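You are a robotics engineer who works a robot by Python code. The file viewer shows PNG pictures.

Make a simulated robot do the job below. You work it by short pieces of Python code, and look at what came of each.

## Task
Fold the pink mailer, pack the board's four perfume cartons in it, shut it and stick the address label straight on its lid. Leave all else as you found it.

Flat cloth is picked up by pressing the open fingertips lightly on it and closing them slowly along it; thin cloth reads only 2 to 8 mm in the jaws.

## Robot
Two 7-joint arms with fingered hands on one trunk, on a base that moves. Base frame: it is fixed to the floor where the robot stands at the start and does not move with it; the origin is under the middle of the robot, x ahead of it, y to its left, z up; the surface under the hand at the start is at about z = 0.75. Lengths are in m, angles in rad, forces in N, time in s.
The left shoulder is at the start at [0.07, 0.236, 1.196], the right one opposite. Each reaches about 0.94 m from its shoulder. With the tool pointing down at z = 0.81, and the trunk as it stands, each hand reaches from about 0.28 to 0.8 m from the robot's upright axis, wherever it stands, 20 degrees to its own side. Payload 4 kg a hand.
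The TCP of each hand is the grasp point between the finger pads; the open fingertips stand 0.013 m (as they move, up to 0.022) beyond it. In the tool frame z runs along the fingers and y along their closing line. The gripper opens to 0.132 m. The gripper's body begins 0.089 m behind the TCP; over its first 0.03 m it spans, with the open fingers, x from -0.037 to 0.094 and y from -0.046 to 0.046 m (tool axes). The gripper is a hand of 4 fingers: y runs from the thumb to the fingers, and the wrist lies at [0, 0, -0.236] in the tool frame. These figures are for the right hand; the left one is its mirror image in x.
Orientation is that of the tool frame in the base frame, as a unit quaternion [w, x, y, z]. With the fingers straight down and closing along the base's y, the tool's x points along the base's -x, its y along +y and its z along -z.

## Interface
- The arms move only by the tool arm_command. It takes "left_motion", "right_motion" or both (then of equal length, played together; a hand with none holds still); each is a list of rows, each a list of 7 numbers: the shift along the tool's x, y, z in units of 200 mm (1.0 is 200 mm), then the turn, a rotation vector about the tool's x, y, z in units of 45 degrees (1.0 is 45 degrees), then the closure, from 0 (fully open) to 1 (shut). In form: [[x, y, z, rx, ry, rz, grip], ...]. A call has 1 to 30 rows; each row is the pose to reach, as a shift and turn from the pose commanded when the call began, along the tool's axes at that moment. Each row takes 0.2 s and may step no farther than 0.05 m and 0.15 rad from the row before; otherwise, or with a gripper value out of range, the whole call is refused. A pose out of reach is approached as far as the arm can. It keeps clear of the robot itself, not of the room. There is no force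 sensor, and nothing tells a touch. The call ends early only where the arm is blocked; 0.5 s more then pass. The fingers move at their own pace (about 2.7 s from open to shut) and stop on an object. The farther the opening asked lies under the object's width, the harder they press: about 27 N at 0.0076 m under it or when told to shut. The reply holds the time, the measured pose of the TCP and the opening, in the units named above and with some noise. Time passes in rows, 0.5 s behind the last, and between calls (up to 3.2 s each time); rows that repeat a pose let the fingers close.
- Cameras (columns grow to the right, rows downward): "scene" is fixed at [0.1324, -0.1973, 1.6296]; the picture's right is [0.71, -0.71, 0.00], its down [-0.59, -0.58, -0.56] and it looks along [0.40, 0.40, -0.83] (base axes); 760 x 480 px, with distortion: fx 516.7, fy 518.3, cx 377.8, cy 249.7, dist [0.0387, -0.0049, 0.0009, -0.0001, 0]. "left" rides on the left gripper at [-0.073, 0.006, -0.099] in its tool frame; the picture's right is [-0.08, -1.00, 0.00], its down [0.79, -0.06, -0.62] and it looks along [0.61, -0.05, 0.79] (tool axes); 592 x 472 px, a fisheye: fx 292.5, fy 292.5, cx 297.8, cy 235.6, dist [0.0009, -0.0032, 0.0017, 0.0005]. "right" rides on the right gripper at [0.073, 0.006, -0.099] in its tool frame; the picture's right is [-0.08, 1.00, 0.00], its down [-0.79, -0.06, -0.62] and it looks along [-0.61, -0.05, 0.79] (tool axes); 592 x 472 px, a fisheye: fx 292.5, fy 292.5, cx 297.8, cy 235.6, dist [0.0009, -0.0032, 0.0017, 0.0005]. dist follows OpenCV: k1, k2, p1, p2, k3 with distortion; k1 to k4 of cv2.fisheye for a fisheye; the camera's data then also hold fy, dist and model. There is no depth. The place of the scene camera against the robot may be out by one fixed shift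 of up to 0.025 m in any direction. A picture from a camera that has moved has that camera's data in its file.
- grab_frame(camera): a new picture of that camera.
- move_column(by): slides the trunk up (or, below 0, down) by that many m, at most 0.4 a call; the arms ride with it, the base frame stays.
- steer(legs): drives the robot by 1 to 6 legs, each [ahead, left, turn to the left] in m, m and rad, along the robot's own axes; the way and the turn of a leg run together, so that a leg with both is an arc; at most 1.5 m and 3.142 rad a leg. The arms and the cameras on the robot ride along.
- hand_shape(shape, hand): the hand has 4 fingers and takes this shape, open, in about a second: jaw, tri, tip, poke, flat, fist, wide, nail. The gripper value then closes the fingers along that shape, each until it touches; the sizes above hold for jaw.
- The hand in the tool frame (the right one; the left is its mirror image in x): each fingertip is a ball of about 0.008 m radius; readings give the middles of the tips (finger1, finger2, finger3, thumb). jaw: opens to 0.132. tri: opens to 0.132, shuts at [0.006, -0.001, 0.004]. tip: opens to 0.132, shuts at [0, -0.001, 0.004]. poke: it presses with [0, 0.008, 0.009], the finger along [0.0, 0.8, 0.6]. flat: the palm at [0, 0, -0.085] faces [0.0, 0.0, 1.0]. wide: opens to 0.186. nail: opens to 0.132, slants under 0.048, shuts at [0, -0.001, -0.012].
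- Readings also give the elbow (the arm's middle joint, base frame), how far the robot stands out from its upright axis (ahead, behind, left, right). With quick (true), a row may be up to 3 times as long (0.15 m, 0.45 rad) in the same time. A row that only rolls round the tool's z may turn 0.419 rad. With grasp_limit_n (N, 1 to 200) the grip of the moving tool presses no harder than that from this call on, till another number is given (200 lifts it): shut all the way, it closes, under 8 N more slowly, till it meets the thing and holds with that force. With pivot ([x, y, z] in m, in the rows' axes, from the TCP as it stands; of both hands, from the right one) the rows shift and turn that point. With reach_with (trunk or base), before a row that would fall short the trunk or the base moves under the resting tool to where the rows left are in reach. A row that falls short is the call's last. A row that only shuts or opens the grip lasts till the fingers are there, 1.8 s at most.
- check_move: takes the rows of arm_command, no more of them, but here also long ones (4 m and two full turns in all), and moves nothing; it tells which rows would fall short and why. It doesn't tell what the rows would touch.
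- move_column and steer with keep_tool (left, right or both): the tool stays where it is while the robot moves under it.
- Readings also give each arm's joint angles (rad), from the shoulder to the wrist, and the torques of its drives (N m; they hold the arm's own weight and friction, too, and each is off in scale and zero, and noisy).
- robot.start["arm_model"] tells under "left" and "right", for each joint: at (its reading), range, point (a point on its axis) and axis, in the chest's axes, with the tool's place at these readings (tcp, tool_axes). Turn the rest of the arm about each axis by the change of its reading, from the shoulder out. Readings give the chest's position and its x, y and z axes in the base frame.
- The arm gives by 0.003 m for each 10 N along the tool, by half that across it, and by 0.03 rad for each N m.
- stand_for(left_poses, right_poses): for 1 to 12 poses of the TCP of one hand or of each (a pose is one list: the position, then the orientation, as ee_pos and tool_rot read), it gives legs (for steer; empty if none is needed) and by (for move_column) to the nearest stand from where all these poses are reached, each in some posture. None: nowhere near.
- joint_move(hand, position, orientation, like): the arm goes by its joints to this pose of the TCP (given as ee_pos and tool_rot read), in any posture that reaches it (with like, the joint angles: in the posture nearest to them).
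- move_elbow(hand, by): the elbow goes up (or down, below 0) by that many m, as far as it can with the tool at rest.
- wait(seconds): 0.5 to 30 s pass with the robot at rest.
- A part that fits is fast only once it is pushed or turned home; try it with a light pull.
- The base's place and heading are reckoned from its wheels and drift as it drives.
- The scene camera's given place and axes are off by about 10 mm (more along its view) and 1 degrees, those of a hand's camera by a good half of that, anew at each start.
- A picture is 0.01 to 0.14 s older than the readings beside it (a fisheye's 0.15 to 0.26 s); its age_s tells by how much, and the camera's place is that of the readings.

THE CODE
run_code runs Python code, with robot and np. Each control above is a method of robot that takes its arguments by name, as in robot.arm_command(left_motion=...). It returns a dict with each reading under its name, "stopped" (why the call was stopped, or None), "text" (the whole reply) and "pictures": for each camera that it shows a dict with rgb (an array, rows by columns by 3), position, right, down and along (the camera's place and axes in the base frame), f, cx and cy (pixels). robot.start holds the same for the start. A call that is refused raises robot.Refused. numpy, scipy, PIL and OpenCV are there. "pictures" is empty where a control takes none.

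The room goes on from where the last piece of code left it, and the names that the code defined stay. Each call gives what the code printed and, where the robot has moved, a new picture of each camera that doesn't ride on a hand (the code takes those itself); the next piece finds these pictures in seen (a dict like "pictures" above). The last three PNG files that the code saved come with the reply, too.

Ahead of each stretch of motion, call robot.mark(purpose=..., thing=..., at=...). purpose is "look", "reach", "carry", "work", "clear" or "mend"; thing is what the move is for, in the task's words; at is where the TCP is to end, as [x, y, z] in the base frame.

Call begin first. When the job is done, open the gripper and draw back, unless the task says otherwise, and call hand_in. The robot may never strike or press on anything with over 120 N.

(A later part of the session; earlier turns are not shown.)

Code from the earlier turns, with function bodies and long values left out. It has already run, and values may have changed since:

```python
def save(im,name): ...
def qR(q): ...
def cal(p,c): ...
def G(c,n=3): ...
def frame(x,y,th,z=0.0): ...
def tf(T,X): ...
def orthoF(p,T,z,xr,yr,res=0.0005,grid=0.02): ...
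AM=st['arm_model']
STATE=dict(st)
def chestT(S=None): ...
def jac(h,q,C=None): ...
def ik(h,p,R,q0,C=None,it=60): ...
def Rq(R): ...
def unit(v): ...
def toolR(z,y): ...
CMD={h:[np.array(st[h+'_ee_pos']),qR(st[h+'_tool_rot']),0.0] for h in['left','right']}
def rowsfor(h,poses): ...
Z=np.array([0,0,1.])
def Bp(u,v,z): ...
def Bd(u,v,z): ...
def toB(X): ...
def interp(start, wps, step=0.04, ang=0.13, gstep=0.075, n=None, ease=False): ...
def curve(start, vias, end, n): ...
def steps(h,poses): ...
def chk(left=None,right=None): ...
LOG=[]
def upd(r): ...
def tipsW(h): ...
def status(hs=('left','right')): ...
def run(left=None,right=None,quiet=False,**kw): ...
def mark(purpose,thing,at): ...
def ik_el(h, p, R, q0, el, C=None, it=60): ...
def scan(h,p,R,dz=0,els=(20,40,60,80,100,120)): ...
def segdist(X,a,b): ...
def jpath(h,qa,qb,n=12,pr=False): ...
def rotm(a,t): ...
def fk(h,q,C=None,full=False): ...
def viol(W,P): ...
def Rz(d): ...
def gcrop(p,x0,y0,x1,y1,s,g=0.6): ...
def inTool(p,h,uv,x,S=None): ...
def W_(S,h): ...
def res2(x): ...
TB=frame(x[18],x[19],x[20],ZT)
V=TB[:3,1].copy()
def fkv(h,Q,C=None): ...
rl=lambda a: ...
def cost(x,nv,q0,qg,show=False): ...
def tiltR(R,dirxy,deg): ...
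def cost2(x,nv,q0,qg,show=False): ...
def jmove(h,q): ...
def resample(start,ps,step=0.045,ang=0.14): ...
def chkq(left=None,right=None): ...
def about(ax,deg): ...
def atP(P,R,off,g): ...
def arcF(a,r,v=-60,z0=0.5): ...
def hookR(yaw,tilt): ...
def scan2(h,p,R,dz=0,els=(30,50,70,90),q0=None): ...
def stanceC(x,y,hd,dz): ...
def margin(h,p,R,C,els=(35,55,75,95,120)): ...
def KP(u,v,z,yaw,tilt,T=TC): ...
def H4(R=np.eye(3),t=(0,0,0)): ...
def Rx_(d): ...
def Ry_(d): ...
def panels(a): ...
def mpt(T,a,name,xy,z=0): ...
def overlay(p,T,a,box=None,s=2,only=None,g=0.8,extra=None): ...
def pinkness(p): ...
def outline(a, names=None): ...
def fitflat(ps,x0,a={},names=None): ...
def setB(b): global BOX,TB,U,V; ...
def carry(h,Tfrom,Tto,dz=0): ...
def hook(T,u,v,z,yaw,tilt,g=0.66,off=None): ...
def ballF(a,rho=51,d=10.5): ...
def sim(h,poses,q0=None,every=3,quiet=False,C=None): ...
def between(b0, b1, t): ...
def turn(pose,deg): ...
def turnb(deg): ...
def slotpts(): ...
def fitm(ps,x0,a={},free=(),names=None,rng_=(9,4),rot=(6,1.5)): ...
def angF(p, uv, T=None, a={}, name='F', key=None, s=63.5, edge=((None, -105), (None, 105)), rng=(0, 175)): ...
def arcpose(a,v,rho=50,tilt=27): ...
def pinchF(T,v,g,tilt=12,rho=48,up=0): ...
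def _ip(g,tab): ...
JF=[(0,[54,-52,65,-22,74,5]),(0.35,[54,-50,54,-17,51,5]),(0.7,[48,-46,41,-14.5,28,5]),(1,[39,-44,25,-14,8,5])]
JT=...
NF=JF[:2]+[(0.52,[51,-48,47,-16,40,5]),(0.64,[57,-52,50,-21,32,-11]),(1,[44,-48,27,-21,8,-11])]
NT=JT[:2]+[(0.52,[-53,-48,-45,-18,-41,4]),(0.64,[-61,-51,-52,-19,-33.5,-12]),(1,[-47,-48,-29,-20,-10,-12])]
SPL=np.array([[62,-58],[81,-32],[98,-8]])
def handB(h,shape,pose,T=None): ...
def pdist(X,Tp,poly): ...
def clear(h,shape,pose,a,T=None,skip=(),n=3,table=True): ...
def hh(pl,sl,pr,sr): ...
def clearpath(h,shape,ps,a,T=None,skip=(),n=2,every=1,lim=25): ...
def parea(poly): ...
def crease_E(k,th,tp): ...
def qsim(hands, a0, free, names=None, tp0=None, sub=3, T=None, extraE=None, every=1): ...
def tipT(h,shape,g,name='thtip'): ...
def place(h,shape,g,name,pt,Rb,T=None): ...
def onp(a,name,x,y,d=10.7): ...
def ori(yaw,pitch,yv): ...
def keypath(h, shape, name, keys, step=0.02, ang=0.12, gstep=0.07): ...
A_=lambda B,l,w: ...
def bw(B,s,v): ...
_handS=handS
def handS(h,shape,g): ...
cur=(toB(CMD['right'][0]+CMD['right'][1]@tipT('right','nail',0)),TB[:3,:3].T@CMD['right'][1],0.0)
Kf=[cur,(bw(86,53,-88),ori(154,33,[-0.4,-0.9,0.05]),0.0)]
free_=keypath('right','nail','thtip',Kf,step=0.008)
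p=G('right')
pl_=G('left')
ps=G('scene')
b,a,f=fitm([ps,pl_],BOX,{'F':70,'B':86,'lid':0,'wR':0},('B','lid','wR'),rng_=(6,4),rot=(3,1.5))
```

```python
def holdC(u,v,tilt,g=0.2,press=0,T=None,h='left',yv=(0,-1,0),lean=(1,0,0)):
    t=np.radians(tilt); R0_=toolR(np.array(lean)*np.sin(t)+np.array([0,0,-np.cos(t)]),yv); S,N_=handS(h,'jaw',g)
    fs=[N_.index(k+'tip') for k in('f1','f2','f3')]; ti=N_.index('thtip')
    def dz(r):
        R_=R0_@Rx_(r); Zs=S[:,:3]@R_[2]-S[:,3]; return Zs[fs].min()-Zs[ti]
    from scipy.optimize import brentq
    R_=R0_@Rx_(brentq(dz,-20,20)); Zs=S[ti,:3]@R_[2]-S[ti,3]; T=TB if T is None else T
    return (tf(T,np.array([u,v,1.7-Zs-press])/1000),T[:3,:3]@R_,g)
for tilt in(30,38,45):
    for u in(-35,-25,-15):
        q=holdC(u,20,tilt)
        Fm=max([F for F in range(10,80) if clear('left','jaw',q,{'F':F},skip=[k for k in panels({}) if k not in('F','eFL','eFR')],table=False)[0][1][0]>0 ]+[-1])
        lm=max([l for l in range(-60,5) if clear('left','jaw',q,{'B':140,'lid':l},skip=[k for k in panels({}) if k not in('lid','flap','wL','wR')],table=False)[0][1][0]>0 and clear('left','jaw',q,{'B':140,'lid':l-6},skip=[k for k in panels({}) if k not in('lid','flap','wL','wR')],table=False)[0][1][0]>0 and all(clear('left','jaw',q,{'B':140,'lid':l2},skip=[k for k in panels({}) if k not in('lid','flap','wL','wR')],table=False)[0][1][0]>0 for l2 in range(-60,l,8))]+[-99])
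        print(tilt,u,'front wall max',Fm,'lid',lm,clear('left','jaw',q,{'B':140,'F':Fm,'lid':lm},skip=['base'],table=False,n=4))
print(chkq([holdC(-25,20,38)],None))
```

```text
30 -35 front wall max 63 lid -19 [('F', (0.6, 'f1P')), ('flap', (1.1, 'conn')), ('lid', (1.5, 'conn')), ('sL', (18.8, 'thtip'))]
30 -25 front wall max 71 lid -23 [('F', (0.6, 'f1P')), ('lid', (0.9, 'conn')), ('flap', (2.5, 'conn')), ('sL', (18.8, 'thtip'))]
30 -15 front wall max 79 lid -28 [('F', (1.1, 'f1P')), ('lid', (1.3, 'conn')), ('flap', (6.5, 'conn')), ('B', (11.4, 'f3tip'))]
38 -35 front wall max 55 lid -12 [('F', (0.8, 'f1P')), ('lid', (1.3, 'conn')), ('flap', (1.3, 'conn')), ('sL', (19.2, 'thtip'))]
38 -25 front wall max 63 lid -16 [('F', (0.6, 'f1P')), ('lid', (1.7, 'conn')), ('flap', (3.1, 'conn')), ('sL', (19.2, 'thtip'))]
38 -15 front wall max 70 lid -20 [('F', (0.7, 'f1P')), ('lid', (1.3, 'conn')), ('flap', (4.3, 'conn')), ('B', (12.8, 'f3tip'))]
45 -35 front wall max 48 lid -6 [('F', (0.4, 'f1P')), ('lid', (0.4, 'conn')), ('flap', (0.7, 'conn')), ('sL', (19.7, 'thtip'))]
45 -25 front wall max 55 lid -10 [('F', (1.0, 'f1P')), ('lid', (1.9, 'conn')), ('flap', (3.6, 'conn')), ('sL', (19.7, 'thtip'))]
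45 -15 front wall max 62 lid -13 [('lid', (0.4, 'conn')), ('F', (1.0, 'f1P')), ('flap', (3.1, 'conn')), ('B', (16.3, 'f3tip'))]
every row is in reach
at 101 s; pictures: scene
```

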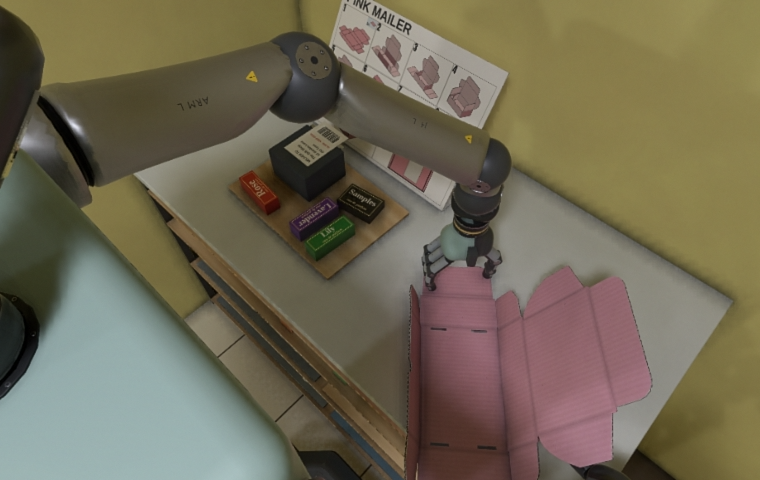

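```python
cur=(toB(CMD['right'][0]+CMD['right'][1]@tipT('right','nail',0)),TB[:3,:3].T@CMD['right'][1],0.0); print(cur[0])
Kb=[cur,(bw(42,54,-78),ori(162,31,[-0.3,-0.9,0.15]),0.0,4)]
back=keypath('right','nail','thtip',Kb)
hov=holdC(-16,15,40,press=-32); cl=CMD['left']
pl=[tuple(cl)]*2+interp(cl,[(cl[0]+Z*0.012,None,None,2)]); pl+=curve(pl[-1],[pl[-1][0]+Z*0.09,hov[0]+Z*0.07+V*0.03],hov,17)
a={'F':70,'B':48,'lid':5}
clearpath('left','jaw',pl[4:],a,lim=10); clearpath('right','nail',back,a,skip=('B','lid','wR'),lim=25); print(steps('left',pl),chkq(pl,back))
```

```text
[ 98.2161 -81.5296  53.8245]
  0 [('eBR', 11.9, 'thM'), ('iR', 35.8, 'f1tip')]
  1 [('eBR', 9.1, 'thM'), ('iR', 34.0, 'f1tip')]
  2 [('eBR', 9.1, 'thM'), ('iR', 32.2, 'f1tip')]
  3 [('eBR', 12.0, 'thM'), ('table', 26.9, 'thtip')]
  4 [('eBR', 16.9, 'thM'), ('table', 20.9, 'thtip')]
(np.float64(0.01935265243118047), np.float64(0.10939856705042833)) every row is in reach
at 101 s; pictures: scene
```

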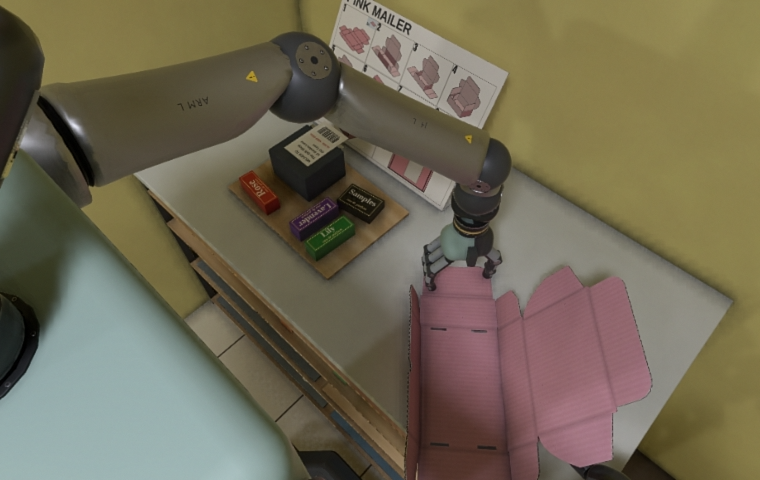

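```python
mark('mend','base of the pink mailer, to hold it down',holdC(-16,15,40)[0]); run(pl,back[1:])
p=G('right'); pl_=G('left'); ps=G('scene')
b,a,f=fitm([ps,pl_],BOX,{'F':70,'B':42,'lid':0,'wR':0},('F','B'),rng_=(12,4),rot=(4.5,1.5)); print(b,a,f); setB(b)
save(np.hstack([overlay(pl_,TB,a,s=1.3),overlay(ps,TB,a,(380,173,760,480),s=2)[:613]]),'a.png')
```

```text
["left joints allow a turn about the tool's z of: [3.316, -4.363]", "right joints allow a turn about the tool's z of: [4.887, -1.92]"]
t 106.7
left B [-15.2  14.8  52.3] dev [ 0.8 -0.2 -0.8] rot dev [0.1 0.1 0.1] w 0.1051 g 0.2
   tips [[-34.7, -45.1, 40.0], [-17.5, -45.0, 54.5], [0.6, -45.8, 69.5], [-6.9, 75.3, 42.3]]
   q [0.991, 0.536, -1.784, 1.915, -0.339, -0.634, -0.108] tau [14.38, -0.49, 6.6, 5.2, 1.17, 0.15, 0.02]
right B [  91.2 -149.4   41.7] dev [-0.1 -0.9  0.8] rot dev [-0.  -0.  -0.3] w 0.1315 g 0.0
   tips [[71.7, -252.7, 40.2], [59.2, -216.5, 48.3], [52.0, -238.5, 78.8], [117.1, -79.3, 31.2]]
   q [1.033, 0.918, -1.735, 1.178, -1.145, 0.925, -1.721] tau [17.93, 6.06, 6.83, -0.46, -0.46, 1.06, -0.04]
[  0.427   -0.0961 -49.2892] {'F': 70.1, 'B': 45.8, 'lid': 0, 'wR': 0} -40.603351093192686
at 107 s; pictures: scene, a.png
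```

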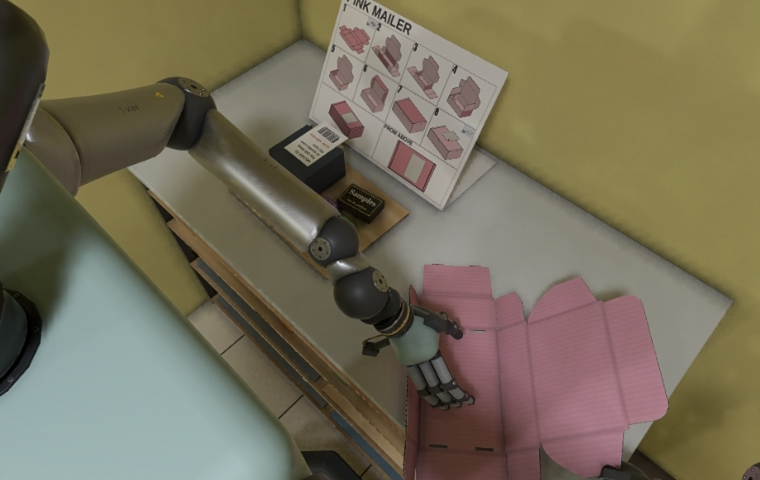

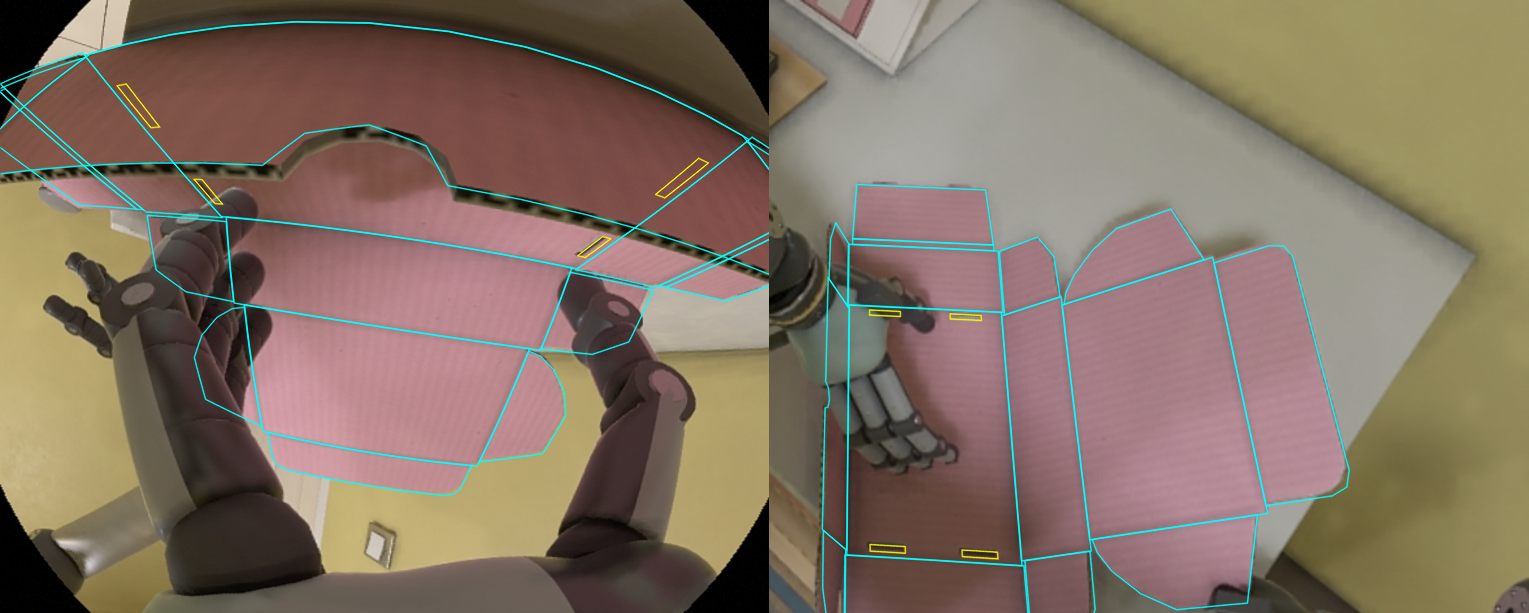

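```python
pl=interp(CMD['left'],[holdC(-18,10,40,press=-5)+(2,),holdC(-18,10,40,press=7)+(3,)])
run(pl,None)
cur=(toB(CMD['right'][0]+CMD['right'][1]@tipT('right','nail',0)),TB[:3,:3].T@CMD['right'][1],0.0); print(cur[0])
yv=[-0.3,-0.95,0.15]
K3=[cur,(bw(55,54,-72),ori(164,30,yv),0.0),(bw(75,54,-70),ori(166,29,yv),0.0),(bw(95,53,-70),ori(166,31,yv),0.0),(bw(115,52,-70),ori(166,40,yv),0.0),(bw(130,51,-70),ori(166,48,yv),0.0),(bw(146,49,-70),ori(166,55,yv),0.0)]
over=keypath('right','nail','thtip',K3,step=0.011)
for q,B in zip([place('right','nail',0,'thtip',*k[:2]) for k in K3[1:]],(55,75,95,115,130,143)): print(B,clear('right','nail',q,{'F':66,'B':B,'lid':-max(0,B-122)*0.8},skip=('B',),n=4))
print(chkq(None,over),hh([tuple(CMD['left'])],'jaw',over,'nail'))
```

```text
["left joints allow a turn about the tool's z of: [3.316, -4.538]"]
t 108.1
left B [-17.   10.9  21.3] dev [1.  0.9 7.2] rot dev [ 0.1 -0.5  0.2] w 0.1049 g 0.2
   tips [[-37.0, -49.6, 9.5], [-19.3, -49.0, 23.4], [-1.3, -49.7, 38.6], [-9.8, 71.9, 11.7]]
   q [0.942, 0.531, -1.82, 1.845, -0.244, -0.572, -0.223] tau [7.87, 1.23, -0.95, 0.13, -1.6, -0.32, 0.1]
[125.6568 -72.476   29.8814]
55 [('wR', (-1.7, 'body')), ('lid', (2.8, 'thtip')), ('eBR', (20.0, 'thM')), ('table', (27.7, 'cam'))]
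75 [('lid', (2.8, 'thtip')), ('wR', (17.9, 'thD')), ('eBR', (24.5, 'thD')), ('table', (32.4, 'cam'))]
95 [('lid', (3.4, 'thtip')), ('wR', (19.7, 'thD')), ('eBR', (25.6, 'thD')), ('table', (39.5, 'cam'))]
115 [('lid', (4.1, 'thtip')), ('wR', (21.1, 'thD')), ('eBR', (26.4, 'thD')), ('base', (42.7, 'thtip'))]
130 [('lid', (4.8, 'thtip')), ('wR', (21.5, 'thtip')), ('eBR', (26.4, 'thtip')), ('base', (36.9, 'thtip'))]
143 [('lid', (4.3, 'thtip')), ('wR', (21.3, 'thtip')), ('eBR', (25.8, 'thtip')), ('base', (27.3, 'thtip'))]
every row is in reach (25.5, 12, 'f3tip', 'thtip')
at 108 s; pictures: scene
```

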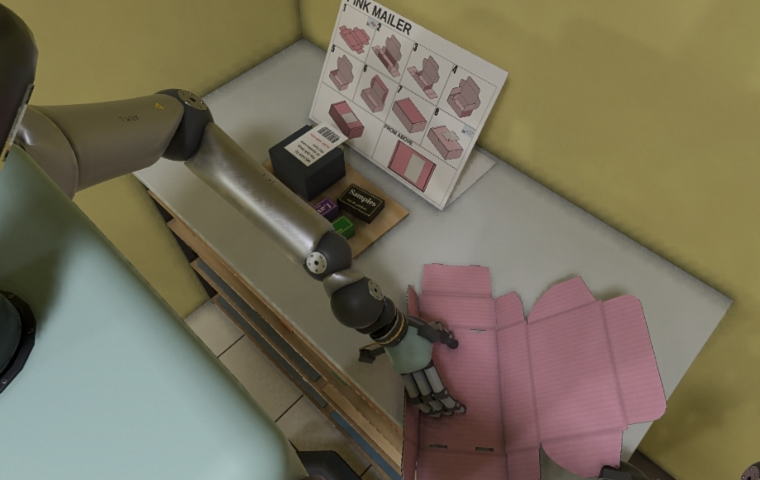

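```python
over=keypath('right','nail','thtip',K3[:6],step=0.012)
mark('work','back wall of the pink mailer',over[-1][0]); run(None,over[1:]); status(('left',))
p=G('right'); pl_=G('left'); ps=G('scene')
b,a,f=fitm([ps,p],BOX,{'F':66,'B':126,'lid':-4},('B','lid'),rng_=(6,4),rot=(3,1.5)); print(b,a,f)
save(np.hstack([overlay(p,TB,a,s=1.3),overlay(ps,TB,a,(280,173,660,480),s=2)[:613]]),'a.png')
```

```text
["right joints allow a turn about the tool's z of: [4.363, -1.745]"]
t 110.6
right B [  21.9 -141.7   58.9] dev [ 0.9 -0.5  0.9] rot dev [ 0.3 -0.1 -0.5] w 0.1316 g 0.0
   tips [[8.1, -246.1, 61.4], [-7.5, -210.2, 62.5], [-21.9, -230.3, 91.6], [45.5, -70.1, 49.3]]
   q [0.946, 1.119, -1.543, 1.826, -0.983, 0.339, -1.278] tau [12.36, 6.27, 7.0, 3.27, 0.15, 1.3, -0.16]
left B [-16.8  11.2  21. ] dev [1.2 1.2 6.9] rot dev [ 0.4 -0.4  0.2] w 0.1051 g 0.2
   tips [[-36.5, -49.6, 9.2], [-19.0, -48.7, 22.9], [-1.1, -49.5, 38.1], [-9.5, 72.2, 11.7]]
   q [0.944, 0.531, -1.819, 1.843, -0.25, -0.571, -0.222] tau [7.4, 0.63, -0.87, 0.21, -1.19, -0.25, 0.01]
[  0.4311  -0.0972 -48.9735] {'F': 66, 'B': 123.6, 'lid': 1.8} -32.38555895154872
at 111 s; pictures: scene, a.png
```

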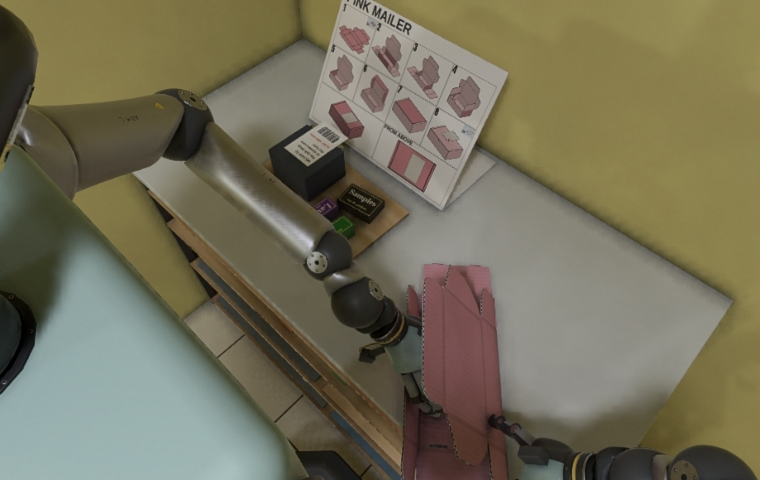

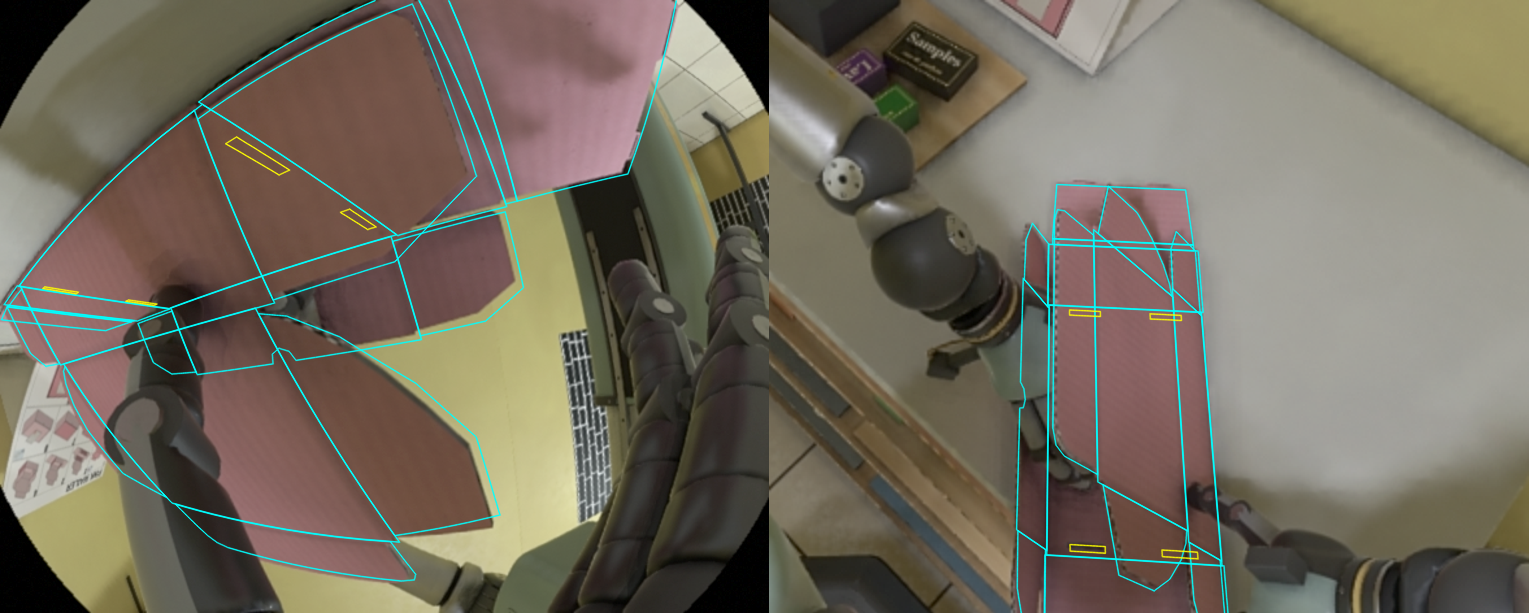

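```python
K4=[K3[5],(bw(142,51,-70),ori(166,53,yv),0.0),(bw(154,50,-70),ori(166,56,yv),0.0)]
over=keypath('right','nail','thtip',K4,step=0.006); run(None,over[1:]); status(('left',))
p=G('right'); ps=G('scene')
b,a,f=fitm([ps,p],BOX,{'F':66,'B':142,'lid':-12},('B','lid'),rng_=(3,4),rot=(1.5,1.5)); print(b,a,f)
save(np.hstack([overlay(p,TB,a,s=1.3),overlay(ps,TB,a,(280,173,660,480),s=2)[:613]]),'a.png')
```

```text
["right joints allow a turn about the tool's z of: [4.189, -1.745]"]
t 111.9
right B [   7.7 -141.7   46.9] dev [ 3.1 -0.6  4.7] rot dev [ 1.5 -0.6 -1.3] w 0.1312 g 0.0
   tips [[-7.0, -246.1, 48.2], [-22.4, -210.0, 46.7], [-41.0, -229.8, 73.6], [34.9, -70.2, 41.0]]
   q [0.929, 1.122, -1.55, 1.951, -0.948, 0.112, -1.199] tau [8.99, 4.25, 3.78, 3.32, -0.22, 0.77, -0.11]
left B [-17.1  10.8  21.3] dev [0.9 0.8 7.2] rot dev [ 0.3 -0.4  0.2] w 0.1057 g 0.2
   tips [[-36.8, -49.2, 9.4], [-19.4, -49.0, 23.3], [-1.4, -49.9, 38.5], [-9.8, 71.8, 11.9]]
   q [0.942, 0.531, -1.819, 1.843, -0.246, -0.569, -0.223] tau [7.49, 0.95, -0.94, 0.66, -1.38, -0.27, 0.1]
[  0.4309  -0.0942 -49.0053] {'F': 66, 'B': 135.4, 'lid': -1.7} -32.680516336946766
at 112 s; pictures: scene, a.png
```

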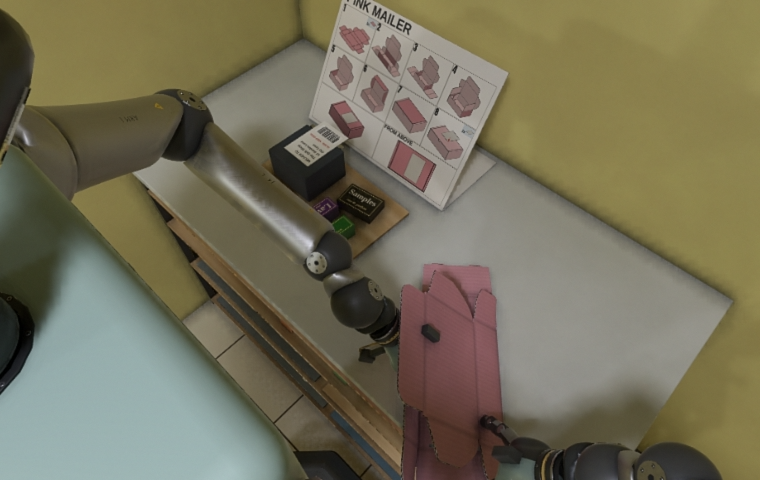

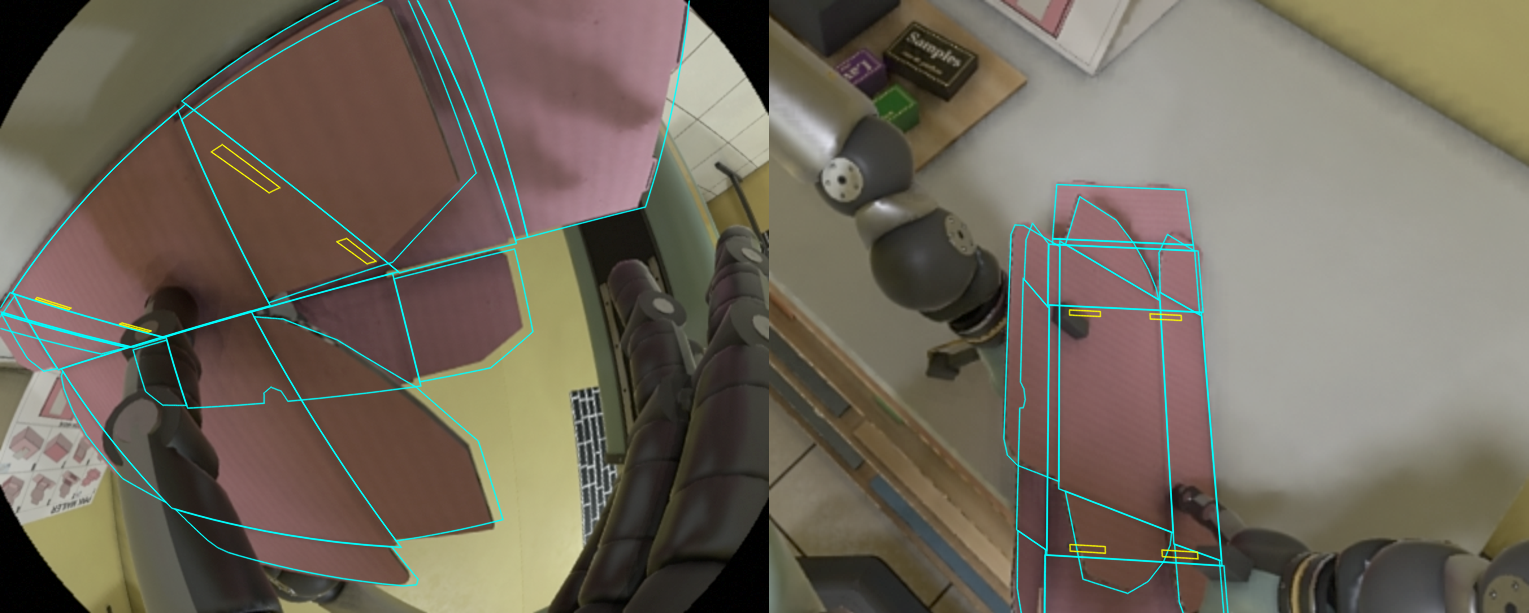

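```python
r=robot.wait(seconds=10); upd(r); status(('right',))
Kr=[K4[-1],(bw(130,50,-74),ori(166,50,yv),0.0,2),(bw(105,48,-84),ori(164,44,yv),0.0,2),(bw(82,44,-98),ori(160,40,yv),0.0,2),(bw(62,40,-112)+[6,0,0],ori(156,38,yv),0.0,2)]
rel=keypath('right','nail','thtip',Kr,step=0.02)
print(clear('right','nail',rel[-1],{'F':66,'B':68,'lid':-4},n=4))
mark('clear','back wall of the pink mailer',rel[-1][0]); run(None,rel[1:])
p=G('right'); ps=G('scene'); pl_=G('left')
b,a,f=fitm([ps,pl_],BOX,{'F':66,'B':72,'lid':-3},('B','lid'),rng_=(3,4),rot=(1.5,1.5)); print(b,a,f)
save(np.hstack([overlay(p,TB,a,s=1.3),overlay(ps,TB,a,(380,173,760,480),s=2)[:613]]),'a.png')
```

```text
right B [   7.7 -140.6   47.6] dev [3.  0.5 5.4] rot dev [ 1.7 -0.7 -1.4] w 0.1317 g 0.0
   tips [[-7.3, -245.0, 48.5], [-22.5, -208.9, 47.1], [-41.2, -228.7, 73.9], [33.9, -69.3, 41.1]]
   q [0.929, 1.124, -1.548, 1.955, -0.944, 0.11, -1.197] tau [7.56, 4.37, 2.75, 3.49, -0.87, 1.28, -0.05]
[('eBR', (9.6, 'thtip')), ('B', (10.8, 'thtip')), ('wR', (20.1, 'thM')), ('lid', (22.5, 'thtip'))]
["right joints allow a turn about the tool's z of: [4.712, -1.571]"]
t 124.0
right B [  73.5 -182.7   38. ] dev [ 0.2 -1.5  0.6] rot dev [ 0.1 -0.2 -0.2] w 0.1316 g 0.0
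   tips [[48.9, -285.0, 30.6], [37.6, -248.2, 38.0], [25.0, -270.4, 66.4], [104.7, -113.9, 32.7]]
   q [0.836, 1.19, -1.55, 1.585, -0.883, 0.644, -1.511] tau [12.72, 10.34, 7.25, 1.92, 0.05, 0.93, -0.01]
[  0.4281  -0.0965 -49.4974] {'F': 66, 'B': 81.7, 'lid': -3.5} -25.611305307346708
at 124 s; pictures: scene, a.png
```

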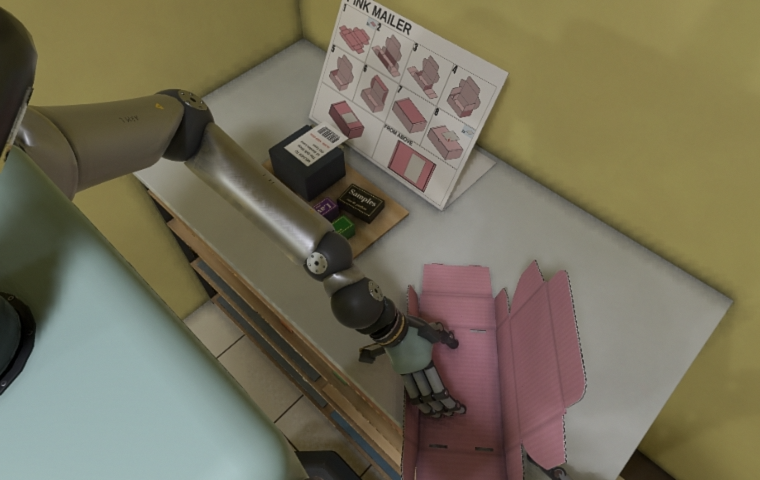

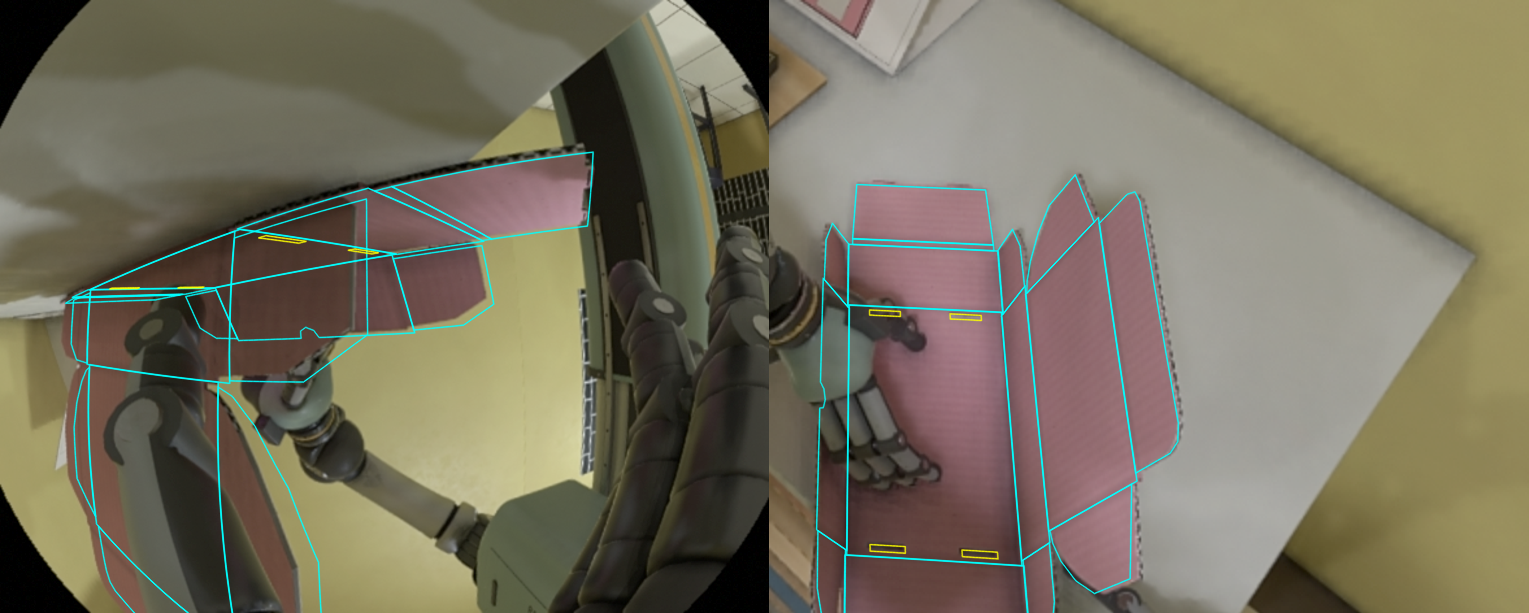

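```python
import inspect
pS=G('scene',3); pL=G('left',3); pR=G('right',3)
from PIL import Image
def sv(p,name,s=2):
    im=Image.fromarray(np.clip(p['rgb'],0,255).astype(np.uint8))
    im=im.resize((im.width*s,im.height*s),Image.LANCZOS); im.save(name)
sv(pS,'/tmp/S.png');sv(pL,'/tmp/L.png');sv(pR,'/tmp/R.png')
status()
```

```text
left B [-16.9  10.5  21.3] dev [1.1 0.5 7.2] rot dev [ 0.5 -0.4  0.3] w 0.1055 g 0.2
   tips [[-36.6, -50.3, 9.6], [-19.1, -49.3, 23.1], [-1.2, -50.2, 38.2], [-8.1, 72.6, 11.3]]
   q [0.942, 0.529, -1.82, 1.845, -0.248, -0.574, -0.223] tau [8.08, 1.17, -0.93, 0.38, -1.23, -0.44, 0.07]
right B [  73.5 -182.7   38. ] dev [ 0.2 -1.5  0.6] rot dev [ 0.1 -0.2 -0.2] w 0.1316 g 0.0
   tips [[48.9, -285.0, 30.6], [37.6, -248.2, 38.0], [25.0, -270.4, 66.4], [104.7, -113.9, 32.7]]
   q [0.836, 1.19, -1.55, 1.585, -0.883, 0.644, -1.511] tau [12.72, 10.34, 7.25, 1.92, 0.05, 0.93, -0.01]
at 124 s; pictures: S.png, L.png, R.png
```

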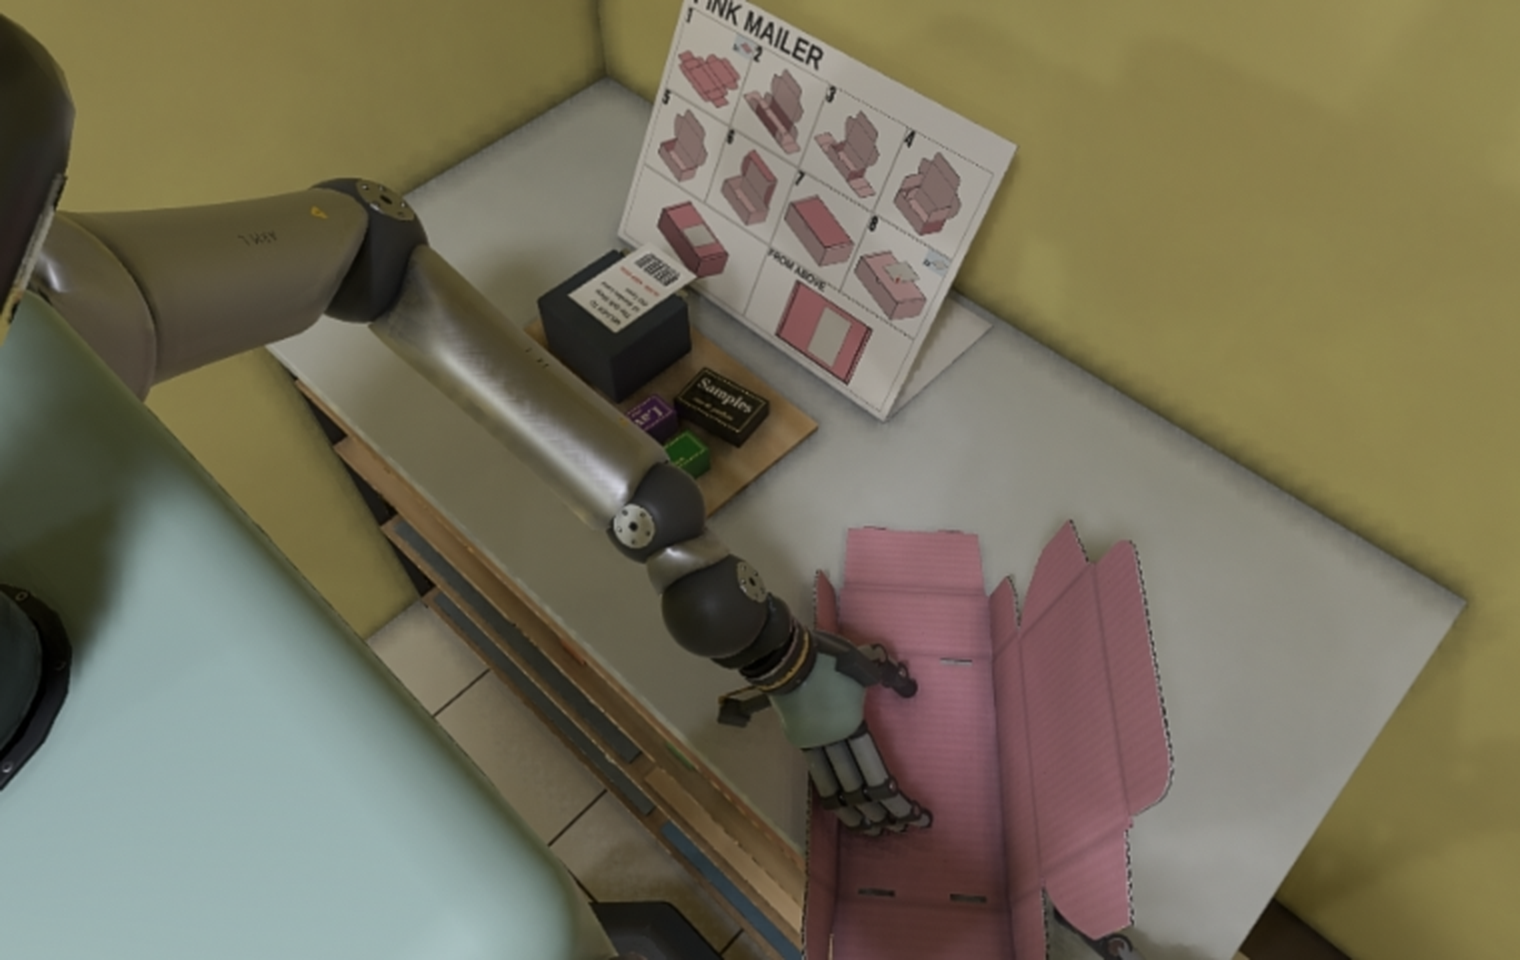

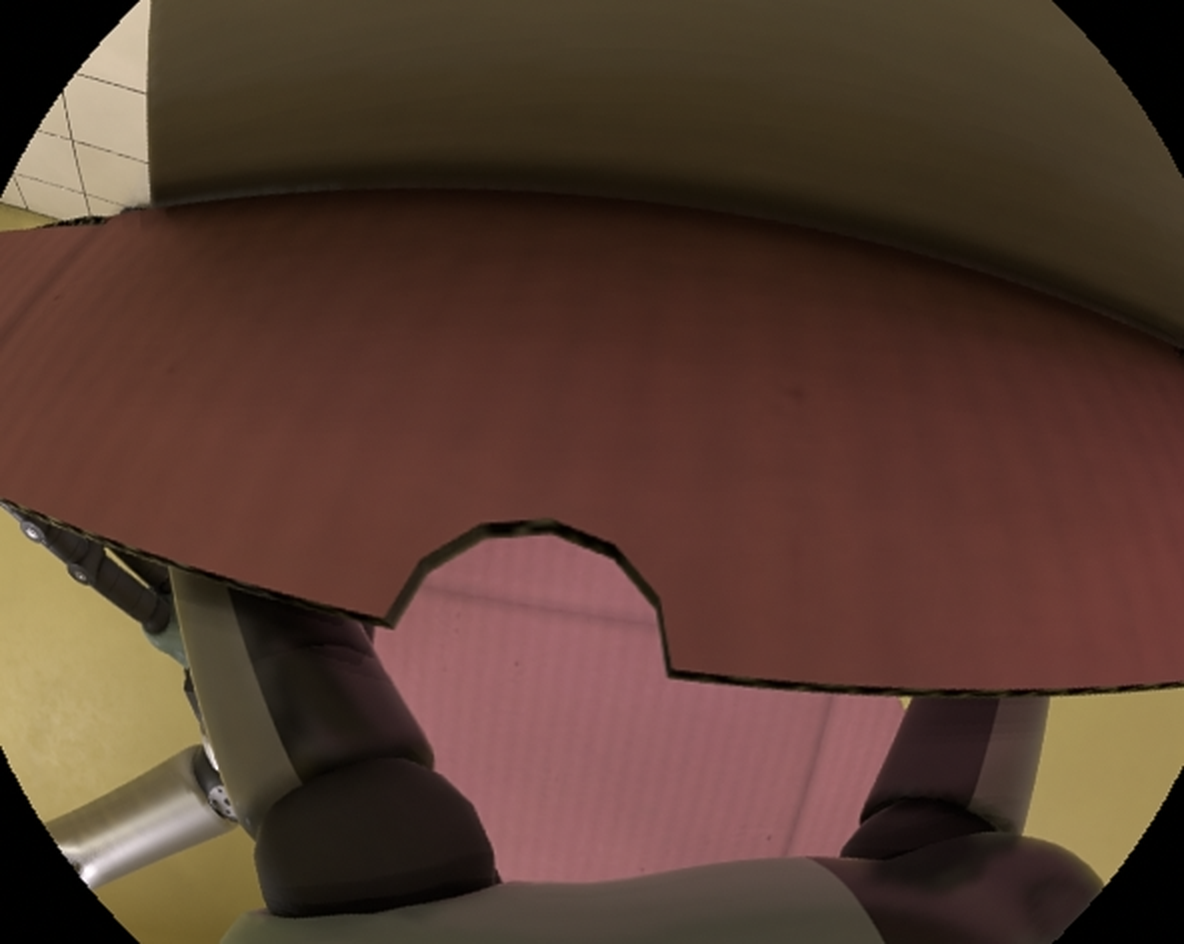

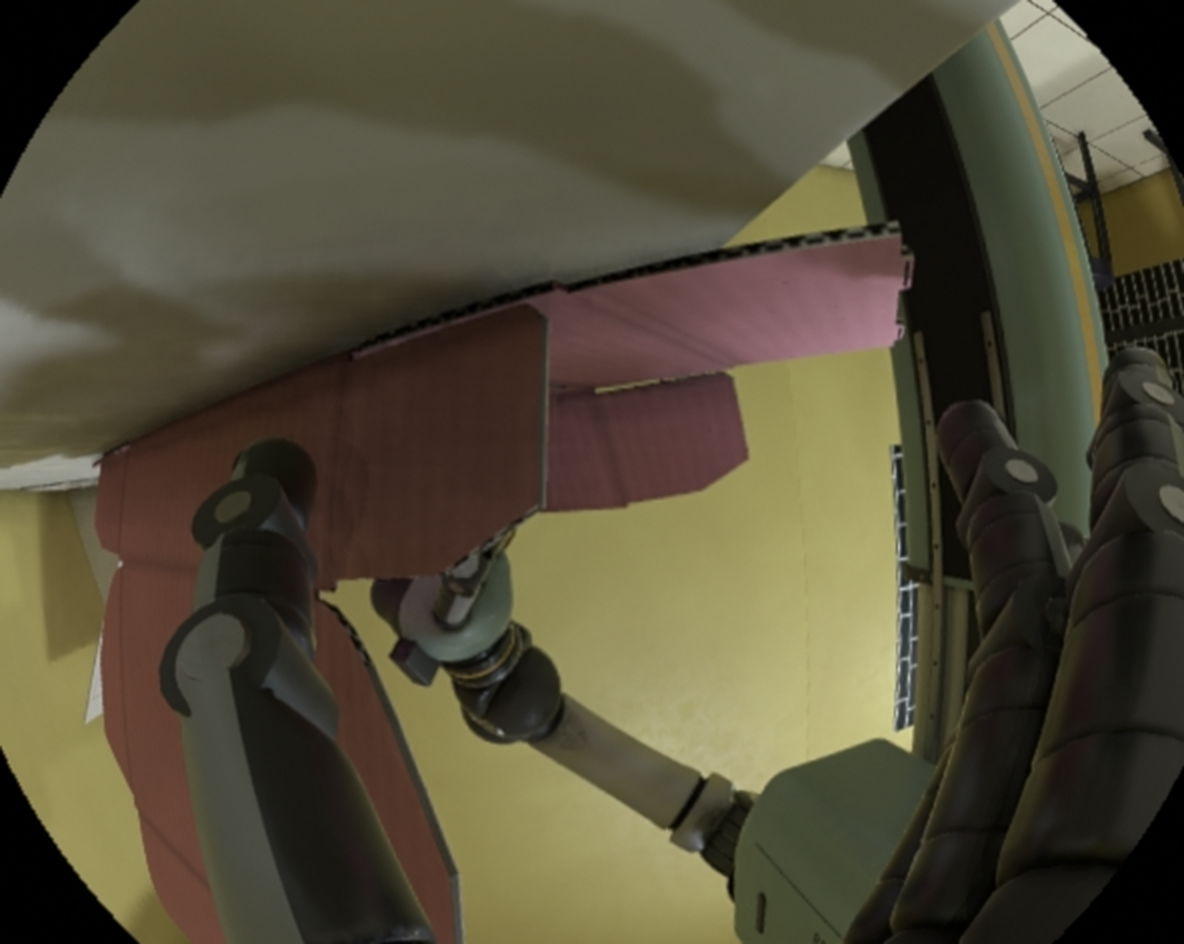

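```python
print(JF,JT,NF,NT,SPL,sep='\n')
for g in (0,0.5,1):
    S,N_=handS('right','jaw',g)
    print(g,[(n,*np.round(s).astype(int).tolist()) for n,s in zip(N_,S) if n.startswith(('f2','th'))])
S,N_=handS('right','jaw',1); print([(n,*np.round(s).astype(int).tolist()) for n,s in zip(N_,S) if not n.startswith(('f','th'))])
for l in LOG: print(l['time'],l['left_grip_width'],np.round(np.array(l['left_fingertips'])*1000,1).tolist()[1::2], l['right_grip_width'])
print(AM['right']['range'])
```

```text
[(0, [54, -52, 65, -22, 74, 5]), (0.35, [54, -50, 54, -17, 51, 5]), (0.7, [48, -46, 41, -14.5, 28, 5]), (1, [39, -44, 25, -14, 8, 5])]
[(0, [-55, -50, -70, -19, -75.5, 4]), (0.35, [-55, -49, -54, -19, -52.5, 4]), (0.7, [-50, -47, -35, -17, -29, 3]), (1, [-42, -45, -20, -18, -10, 4])]
[(0, [54, -52, 65, -22, 74, 5]), (0.35, [54, -50, 54, -17, 51, 5]), (0.52, [51, -48, 47, -16, 40, 5]), (0.64, [57, -52, 50, -21, 32, -11]), (1, [44, -48, 27, -21, 8, -11])]
[(0, [-55, -50, -70, -19, -75.5, 4]), (0.35, [-55, -49, -54, -19, -52.5, 4]), (0.52, [-53, -48, -45, -18, -41, 4]), (0.64, [-61, -51, -52, -19, -33.5, -12]), (1, [-47, -48, -29, -20, -10, -12])]
[[ 62 -58]
 [ 81 -32]
 [ 98  -8]]
0 [('f2P', 0, 39, -76, 12), ('f2P', 0, 47, -64, 12), ('f2P', 0, 54, -52, 12), ('f2M', 0, 58, -42, 10), ('f2M', 0, 61, -32, 10), ('f2M', 0, 65, -22, 10), ('f2D', 0, 70, -8, 8), ('f2tip', 0, 74, 5, 8), ('thP', 0, -40, -75, 12), ('thP', 0, -47, -63, 12), ('thP', 0, -55, -50, 12), ('thM', 0, -60, -40, 10), ('thM', 0, -65, -30, 10), ('thM', 0, -70, -19, 10), ('thD', 0, -73, -8, 9), ('thtip', 0, -76, 4, 9)]
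0.5 [('f2P', 0, 38, -75, 12), ('f2P', 0, 45, -62, 12), ('f2P', 0, 51, -48, 12), ('f2M', 0, 50, -38, 10), ('f2M', 0, 49, -27, 10), ('f2M', 0, 48, -16, 10), ('f2D', 0, 45, -5, 8), ('f2tip', 0, 41, 5, 8), ('thP', 0, -39, -75, 12), ('thP', 0, -46, -62, 12), ('thP', 0, -53, -48, 12), ('thM', 0, -51, -38, 10), ('thM', 0, -48, -28, 10), ('thM', 0, -46, -18, 10), ('thD', 0, -44, -7, 9), ('thtip', 0, -42, 4, 9)]
1 [('f2P', 0, 34, -73, 12), ('f2P', 0, 37, -59, 12), ('f2P', 0, 39, -44, 12), ('f2M', 0, 34, -34, 10), ('f2M', 0, 30, -24, 10), ('f2M', 0, 25, -14, 10), ('f2D', 0, 16, -4, 8), ('f2tip', 0, 8, 5, 8), ('thP', 0, -35, -74, 12), ('thP', 0, -39, -60, 12), ('thP', 0, -42, -45, 12), ('thM', 0, -35, -36, 10), ('thM', 0, -27, -27, 10), ('thM', 0, -20, -18, 10), ('thD', 0, -15, -7, 9), ('thtip', 0, -10, 4, 9)]
[('body', -19, -28, -107, 18), ('body', -19, 0, -107, 18), ('body', -19, 28, -107, 18), ('body', 0, -28, -107, 18), ('body', 0, 0, -107, 18), ('body', 0, 28, -107, 18), ('body', 19, -28, -107, 18), ('body', 19, 0, -107, 18), ('body', 19, 28, -107, 18), ('body', -19, -28, -130, 18), ('body', -19, 0, -130, 18), ('body', -19, 28, -130, 18), ('body', 0, -28, -130, 18), ('body', 0, 0, -130, 18), ('body', 0, 28, -130, 18), ('body', 19, -28, -130, 18), ('body', 19, 0, -130, 18), ('body', 19, 28, -130, 18), ('body', -15, -20, -150, 18), ('body', -15, 0, -150, 18), ('body', -15, 20, -150, 18), ('body', 0, -20, -150, 18), ('body', 0, 0, -150, 18), ('body', 0, 20, -150, 18), ('body', 15, -20, -150, 18), ('body', 15, 0, -150, 18), ('body', 15, 20, -150, 18), ('neck', 0, 0, -180, 42), ('wrist', 0, 0, -236, 55), ('cam', 77, 6, -105, 18), ('strut', 62, 4, -122, 10), ('strut', 48, 3, -140, 10), ('conn', -44, 0, -108, 12), ('conn', -44, 0, -128, 12), ('conn', -44, 0, -146, 12)]
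0.9 0.1315 [[-0.6, 73.9, 5.5], [-0.5, -75.5, 3.6]] 0.1319
4.8 0.039 [[-0.1, 28.0, 4.8], [-0.5, -29.4, 2.5]] 0.0391
9.3 0.0397 [[-0.1, 28.0, 4.8], [-0.5, -29.4, 2.5]] 0.0391
13.4 0.0397 [[-0.1, 28.0, 4.8], [-0.5, -29.4, 2.5]] 0.0391
18.9 0.0276 [[-0.3, 21.2, 4.7], [0.1, -23.7, 3.1]] 0.0391
20.5 0.0286 [[-0.3, 21.2, 4.7], [0.1, -23.7, 3.1]] 0.0391
22.2 0.026 [[-0.3, 21.2, 4.7], [-1.0, -23.1, 4.0]] 0.0394
23.5 0.0264 [[-0.3, 21.2, 4.7], [0.5, -22.1, 3.4]] 0.0389
26.4 0.0275 [[-0.3, 21.2, 4.7], [-0.2, -23.3, 3.6]] 0.0427
27.9 0.0266 [[-0.3, 21.2, 4.7], [0.7, -23.5, 3.5]] 0.0376
29.9 0.0267 [[-0.3, 21.2, 4.7], [0.7, -23.5, 3.5]] 0.0378
33.9 0.0275 [[-0.3, 21.2, 4.7], [0.7, -22.1, 2.8]] 0.0426
36.4 0.0924 [[0.2, 54.8, 6.5], [-0.1, -56.0, 4.2]] 0.0426
37.9 0.0944 [[0.3, 55.4, 5.2], [0.0, -57.8, 3.1]] 0.0426
41.7 0.0944 [[0.5, 55.9, 4.9], [-0.5, -57.3, 2.9]] 0.0426
45.2 0.0947 [[0.5, 55.9, 4.9], [-0.8, -57.0, 4.2]] 0.0426
48.3 0.0192 [[0.7, 16.7, 5.3], [0.1, -18.0, 3.4]] 0.0426
49.8 0.0215 [[0.3, 17.8, 5.2], [0.1, -21.7, 3.4]] 0.0433
52.1 0.0205 [[0.3, 17.8, 5.2], [0.8, -20.1, 3.1]] 0.0434
55.7 0.0276 [[-0.3, 21.7, 4.0], [-0.7, -24.5, 3.5]] 0.043
58.5 0.0269 [[0.5, 20.4, 5.2], [-0.4, -24.9, 4.1]] 0.0429
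60.9 0.0293 [[-0.1, 22.0, 5.3], [-0.1, -24.1, 1.9]] 0.0429
62.4 0.0292 [[-0.8, 22.1, 4.9], [0.3, -24.6, 2.4]] 0.0473
63.8 0.0297 [[-0.2, 23.2, 4.5], [0.6, -23.7, 4.5]] 0.0473
67.3 0.015 [[-0.1, 15.5, 5.1], [0.4, -18.6, 4.0]] 0.0443
68.4 0.0165 [[0.3, 16.0, 6.2], [0.6, -19.6, 3.6]] 0.0443
71.0 0.0161 [[0.1, 15.8, 5.5], [-0.1, -18.3, 3.5]] 0.047
75.3 0.0383 [[-0.1, 28.4, 5.2], [0.2, -30.1, 4.1]] 0.047
77.2 0.0001 [[-0.6, 6.6, 5.6], [0.3, -9.5, 4.3]] 0.047
80.4 0.0001 [[-0.6, 6.6, 5.6], [-1.1, -9.8, 3.4]] 0.047
84.9 0.0884 [[0.2, 53.1, 4.6], [0.3, -52.5, 3.7]] 0.047
88.4 0.0872 [[0.1, 52.1, 5.1], [-0.1, -53.0, 4.1]] 0.0431
92.0 0.0871 [[-0.3, 51.3, 6.2], [-0.1, -53.0, 4.1]] 0.1018
95.6 0.0906 [[-0.4, 53.2, 5.0], [-0.2, -54.7, 4.6]] 0.1319
97.0 0.0911 [[0.1, 53.9, 4.7], [-0.3, -54.9, 2.9]] 0.1319
99.1 0.0919 [[0.5, 53.6, 5.0], [0.3, -56.5, 4.4]] 0.1317
101.4 0.0908 [[0.5, 53.6, 5.0], [0.2, -55.1, 4.4]] 0.1317
106.7 0.1051 [[-0.4, 59.6, 5.9], [-0.1, -61.8, 3.7]] 0.1315
108.1 0.1049 [[-0.4, 59.6, 5.9], [-0.6, -62.1, 2.7]] 0.1315
110.6 0.1051 [[-0.4, 59.6, 5.9], [-0.6, -62.1, 2.7]] 0.1316
111.9 0.1057 [[-0.4, 59.6, 5.9], [-0.6, -62.1, 2.7]] 0.1312
121.9 0.1054 [[-0.4, 59.6, 5.9], [-0.1, -61.6, 3.5]] 0.1317
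124.0 0.1055 [[-0.4, 59.6, 5.9], [0.1, -63.4, 4.3]] 0.1316
[[-1.15192, 2.96706], [-0.40143, 2.56563], [-2.56563, 2.56563], [0.03491, 2.51327], [-1.46608, 1.46608], [-2.00713, 2.00713], [-3.00197, 3.00197]]
at 124 s; pictures: none, as the robot has not moved
```

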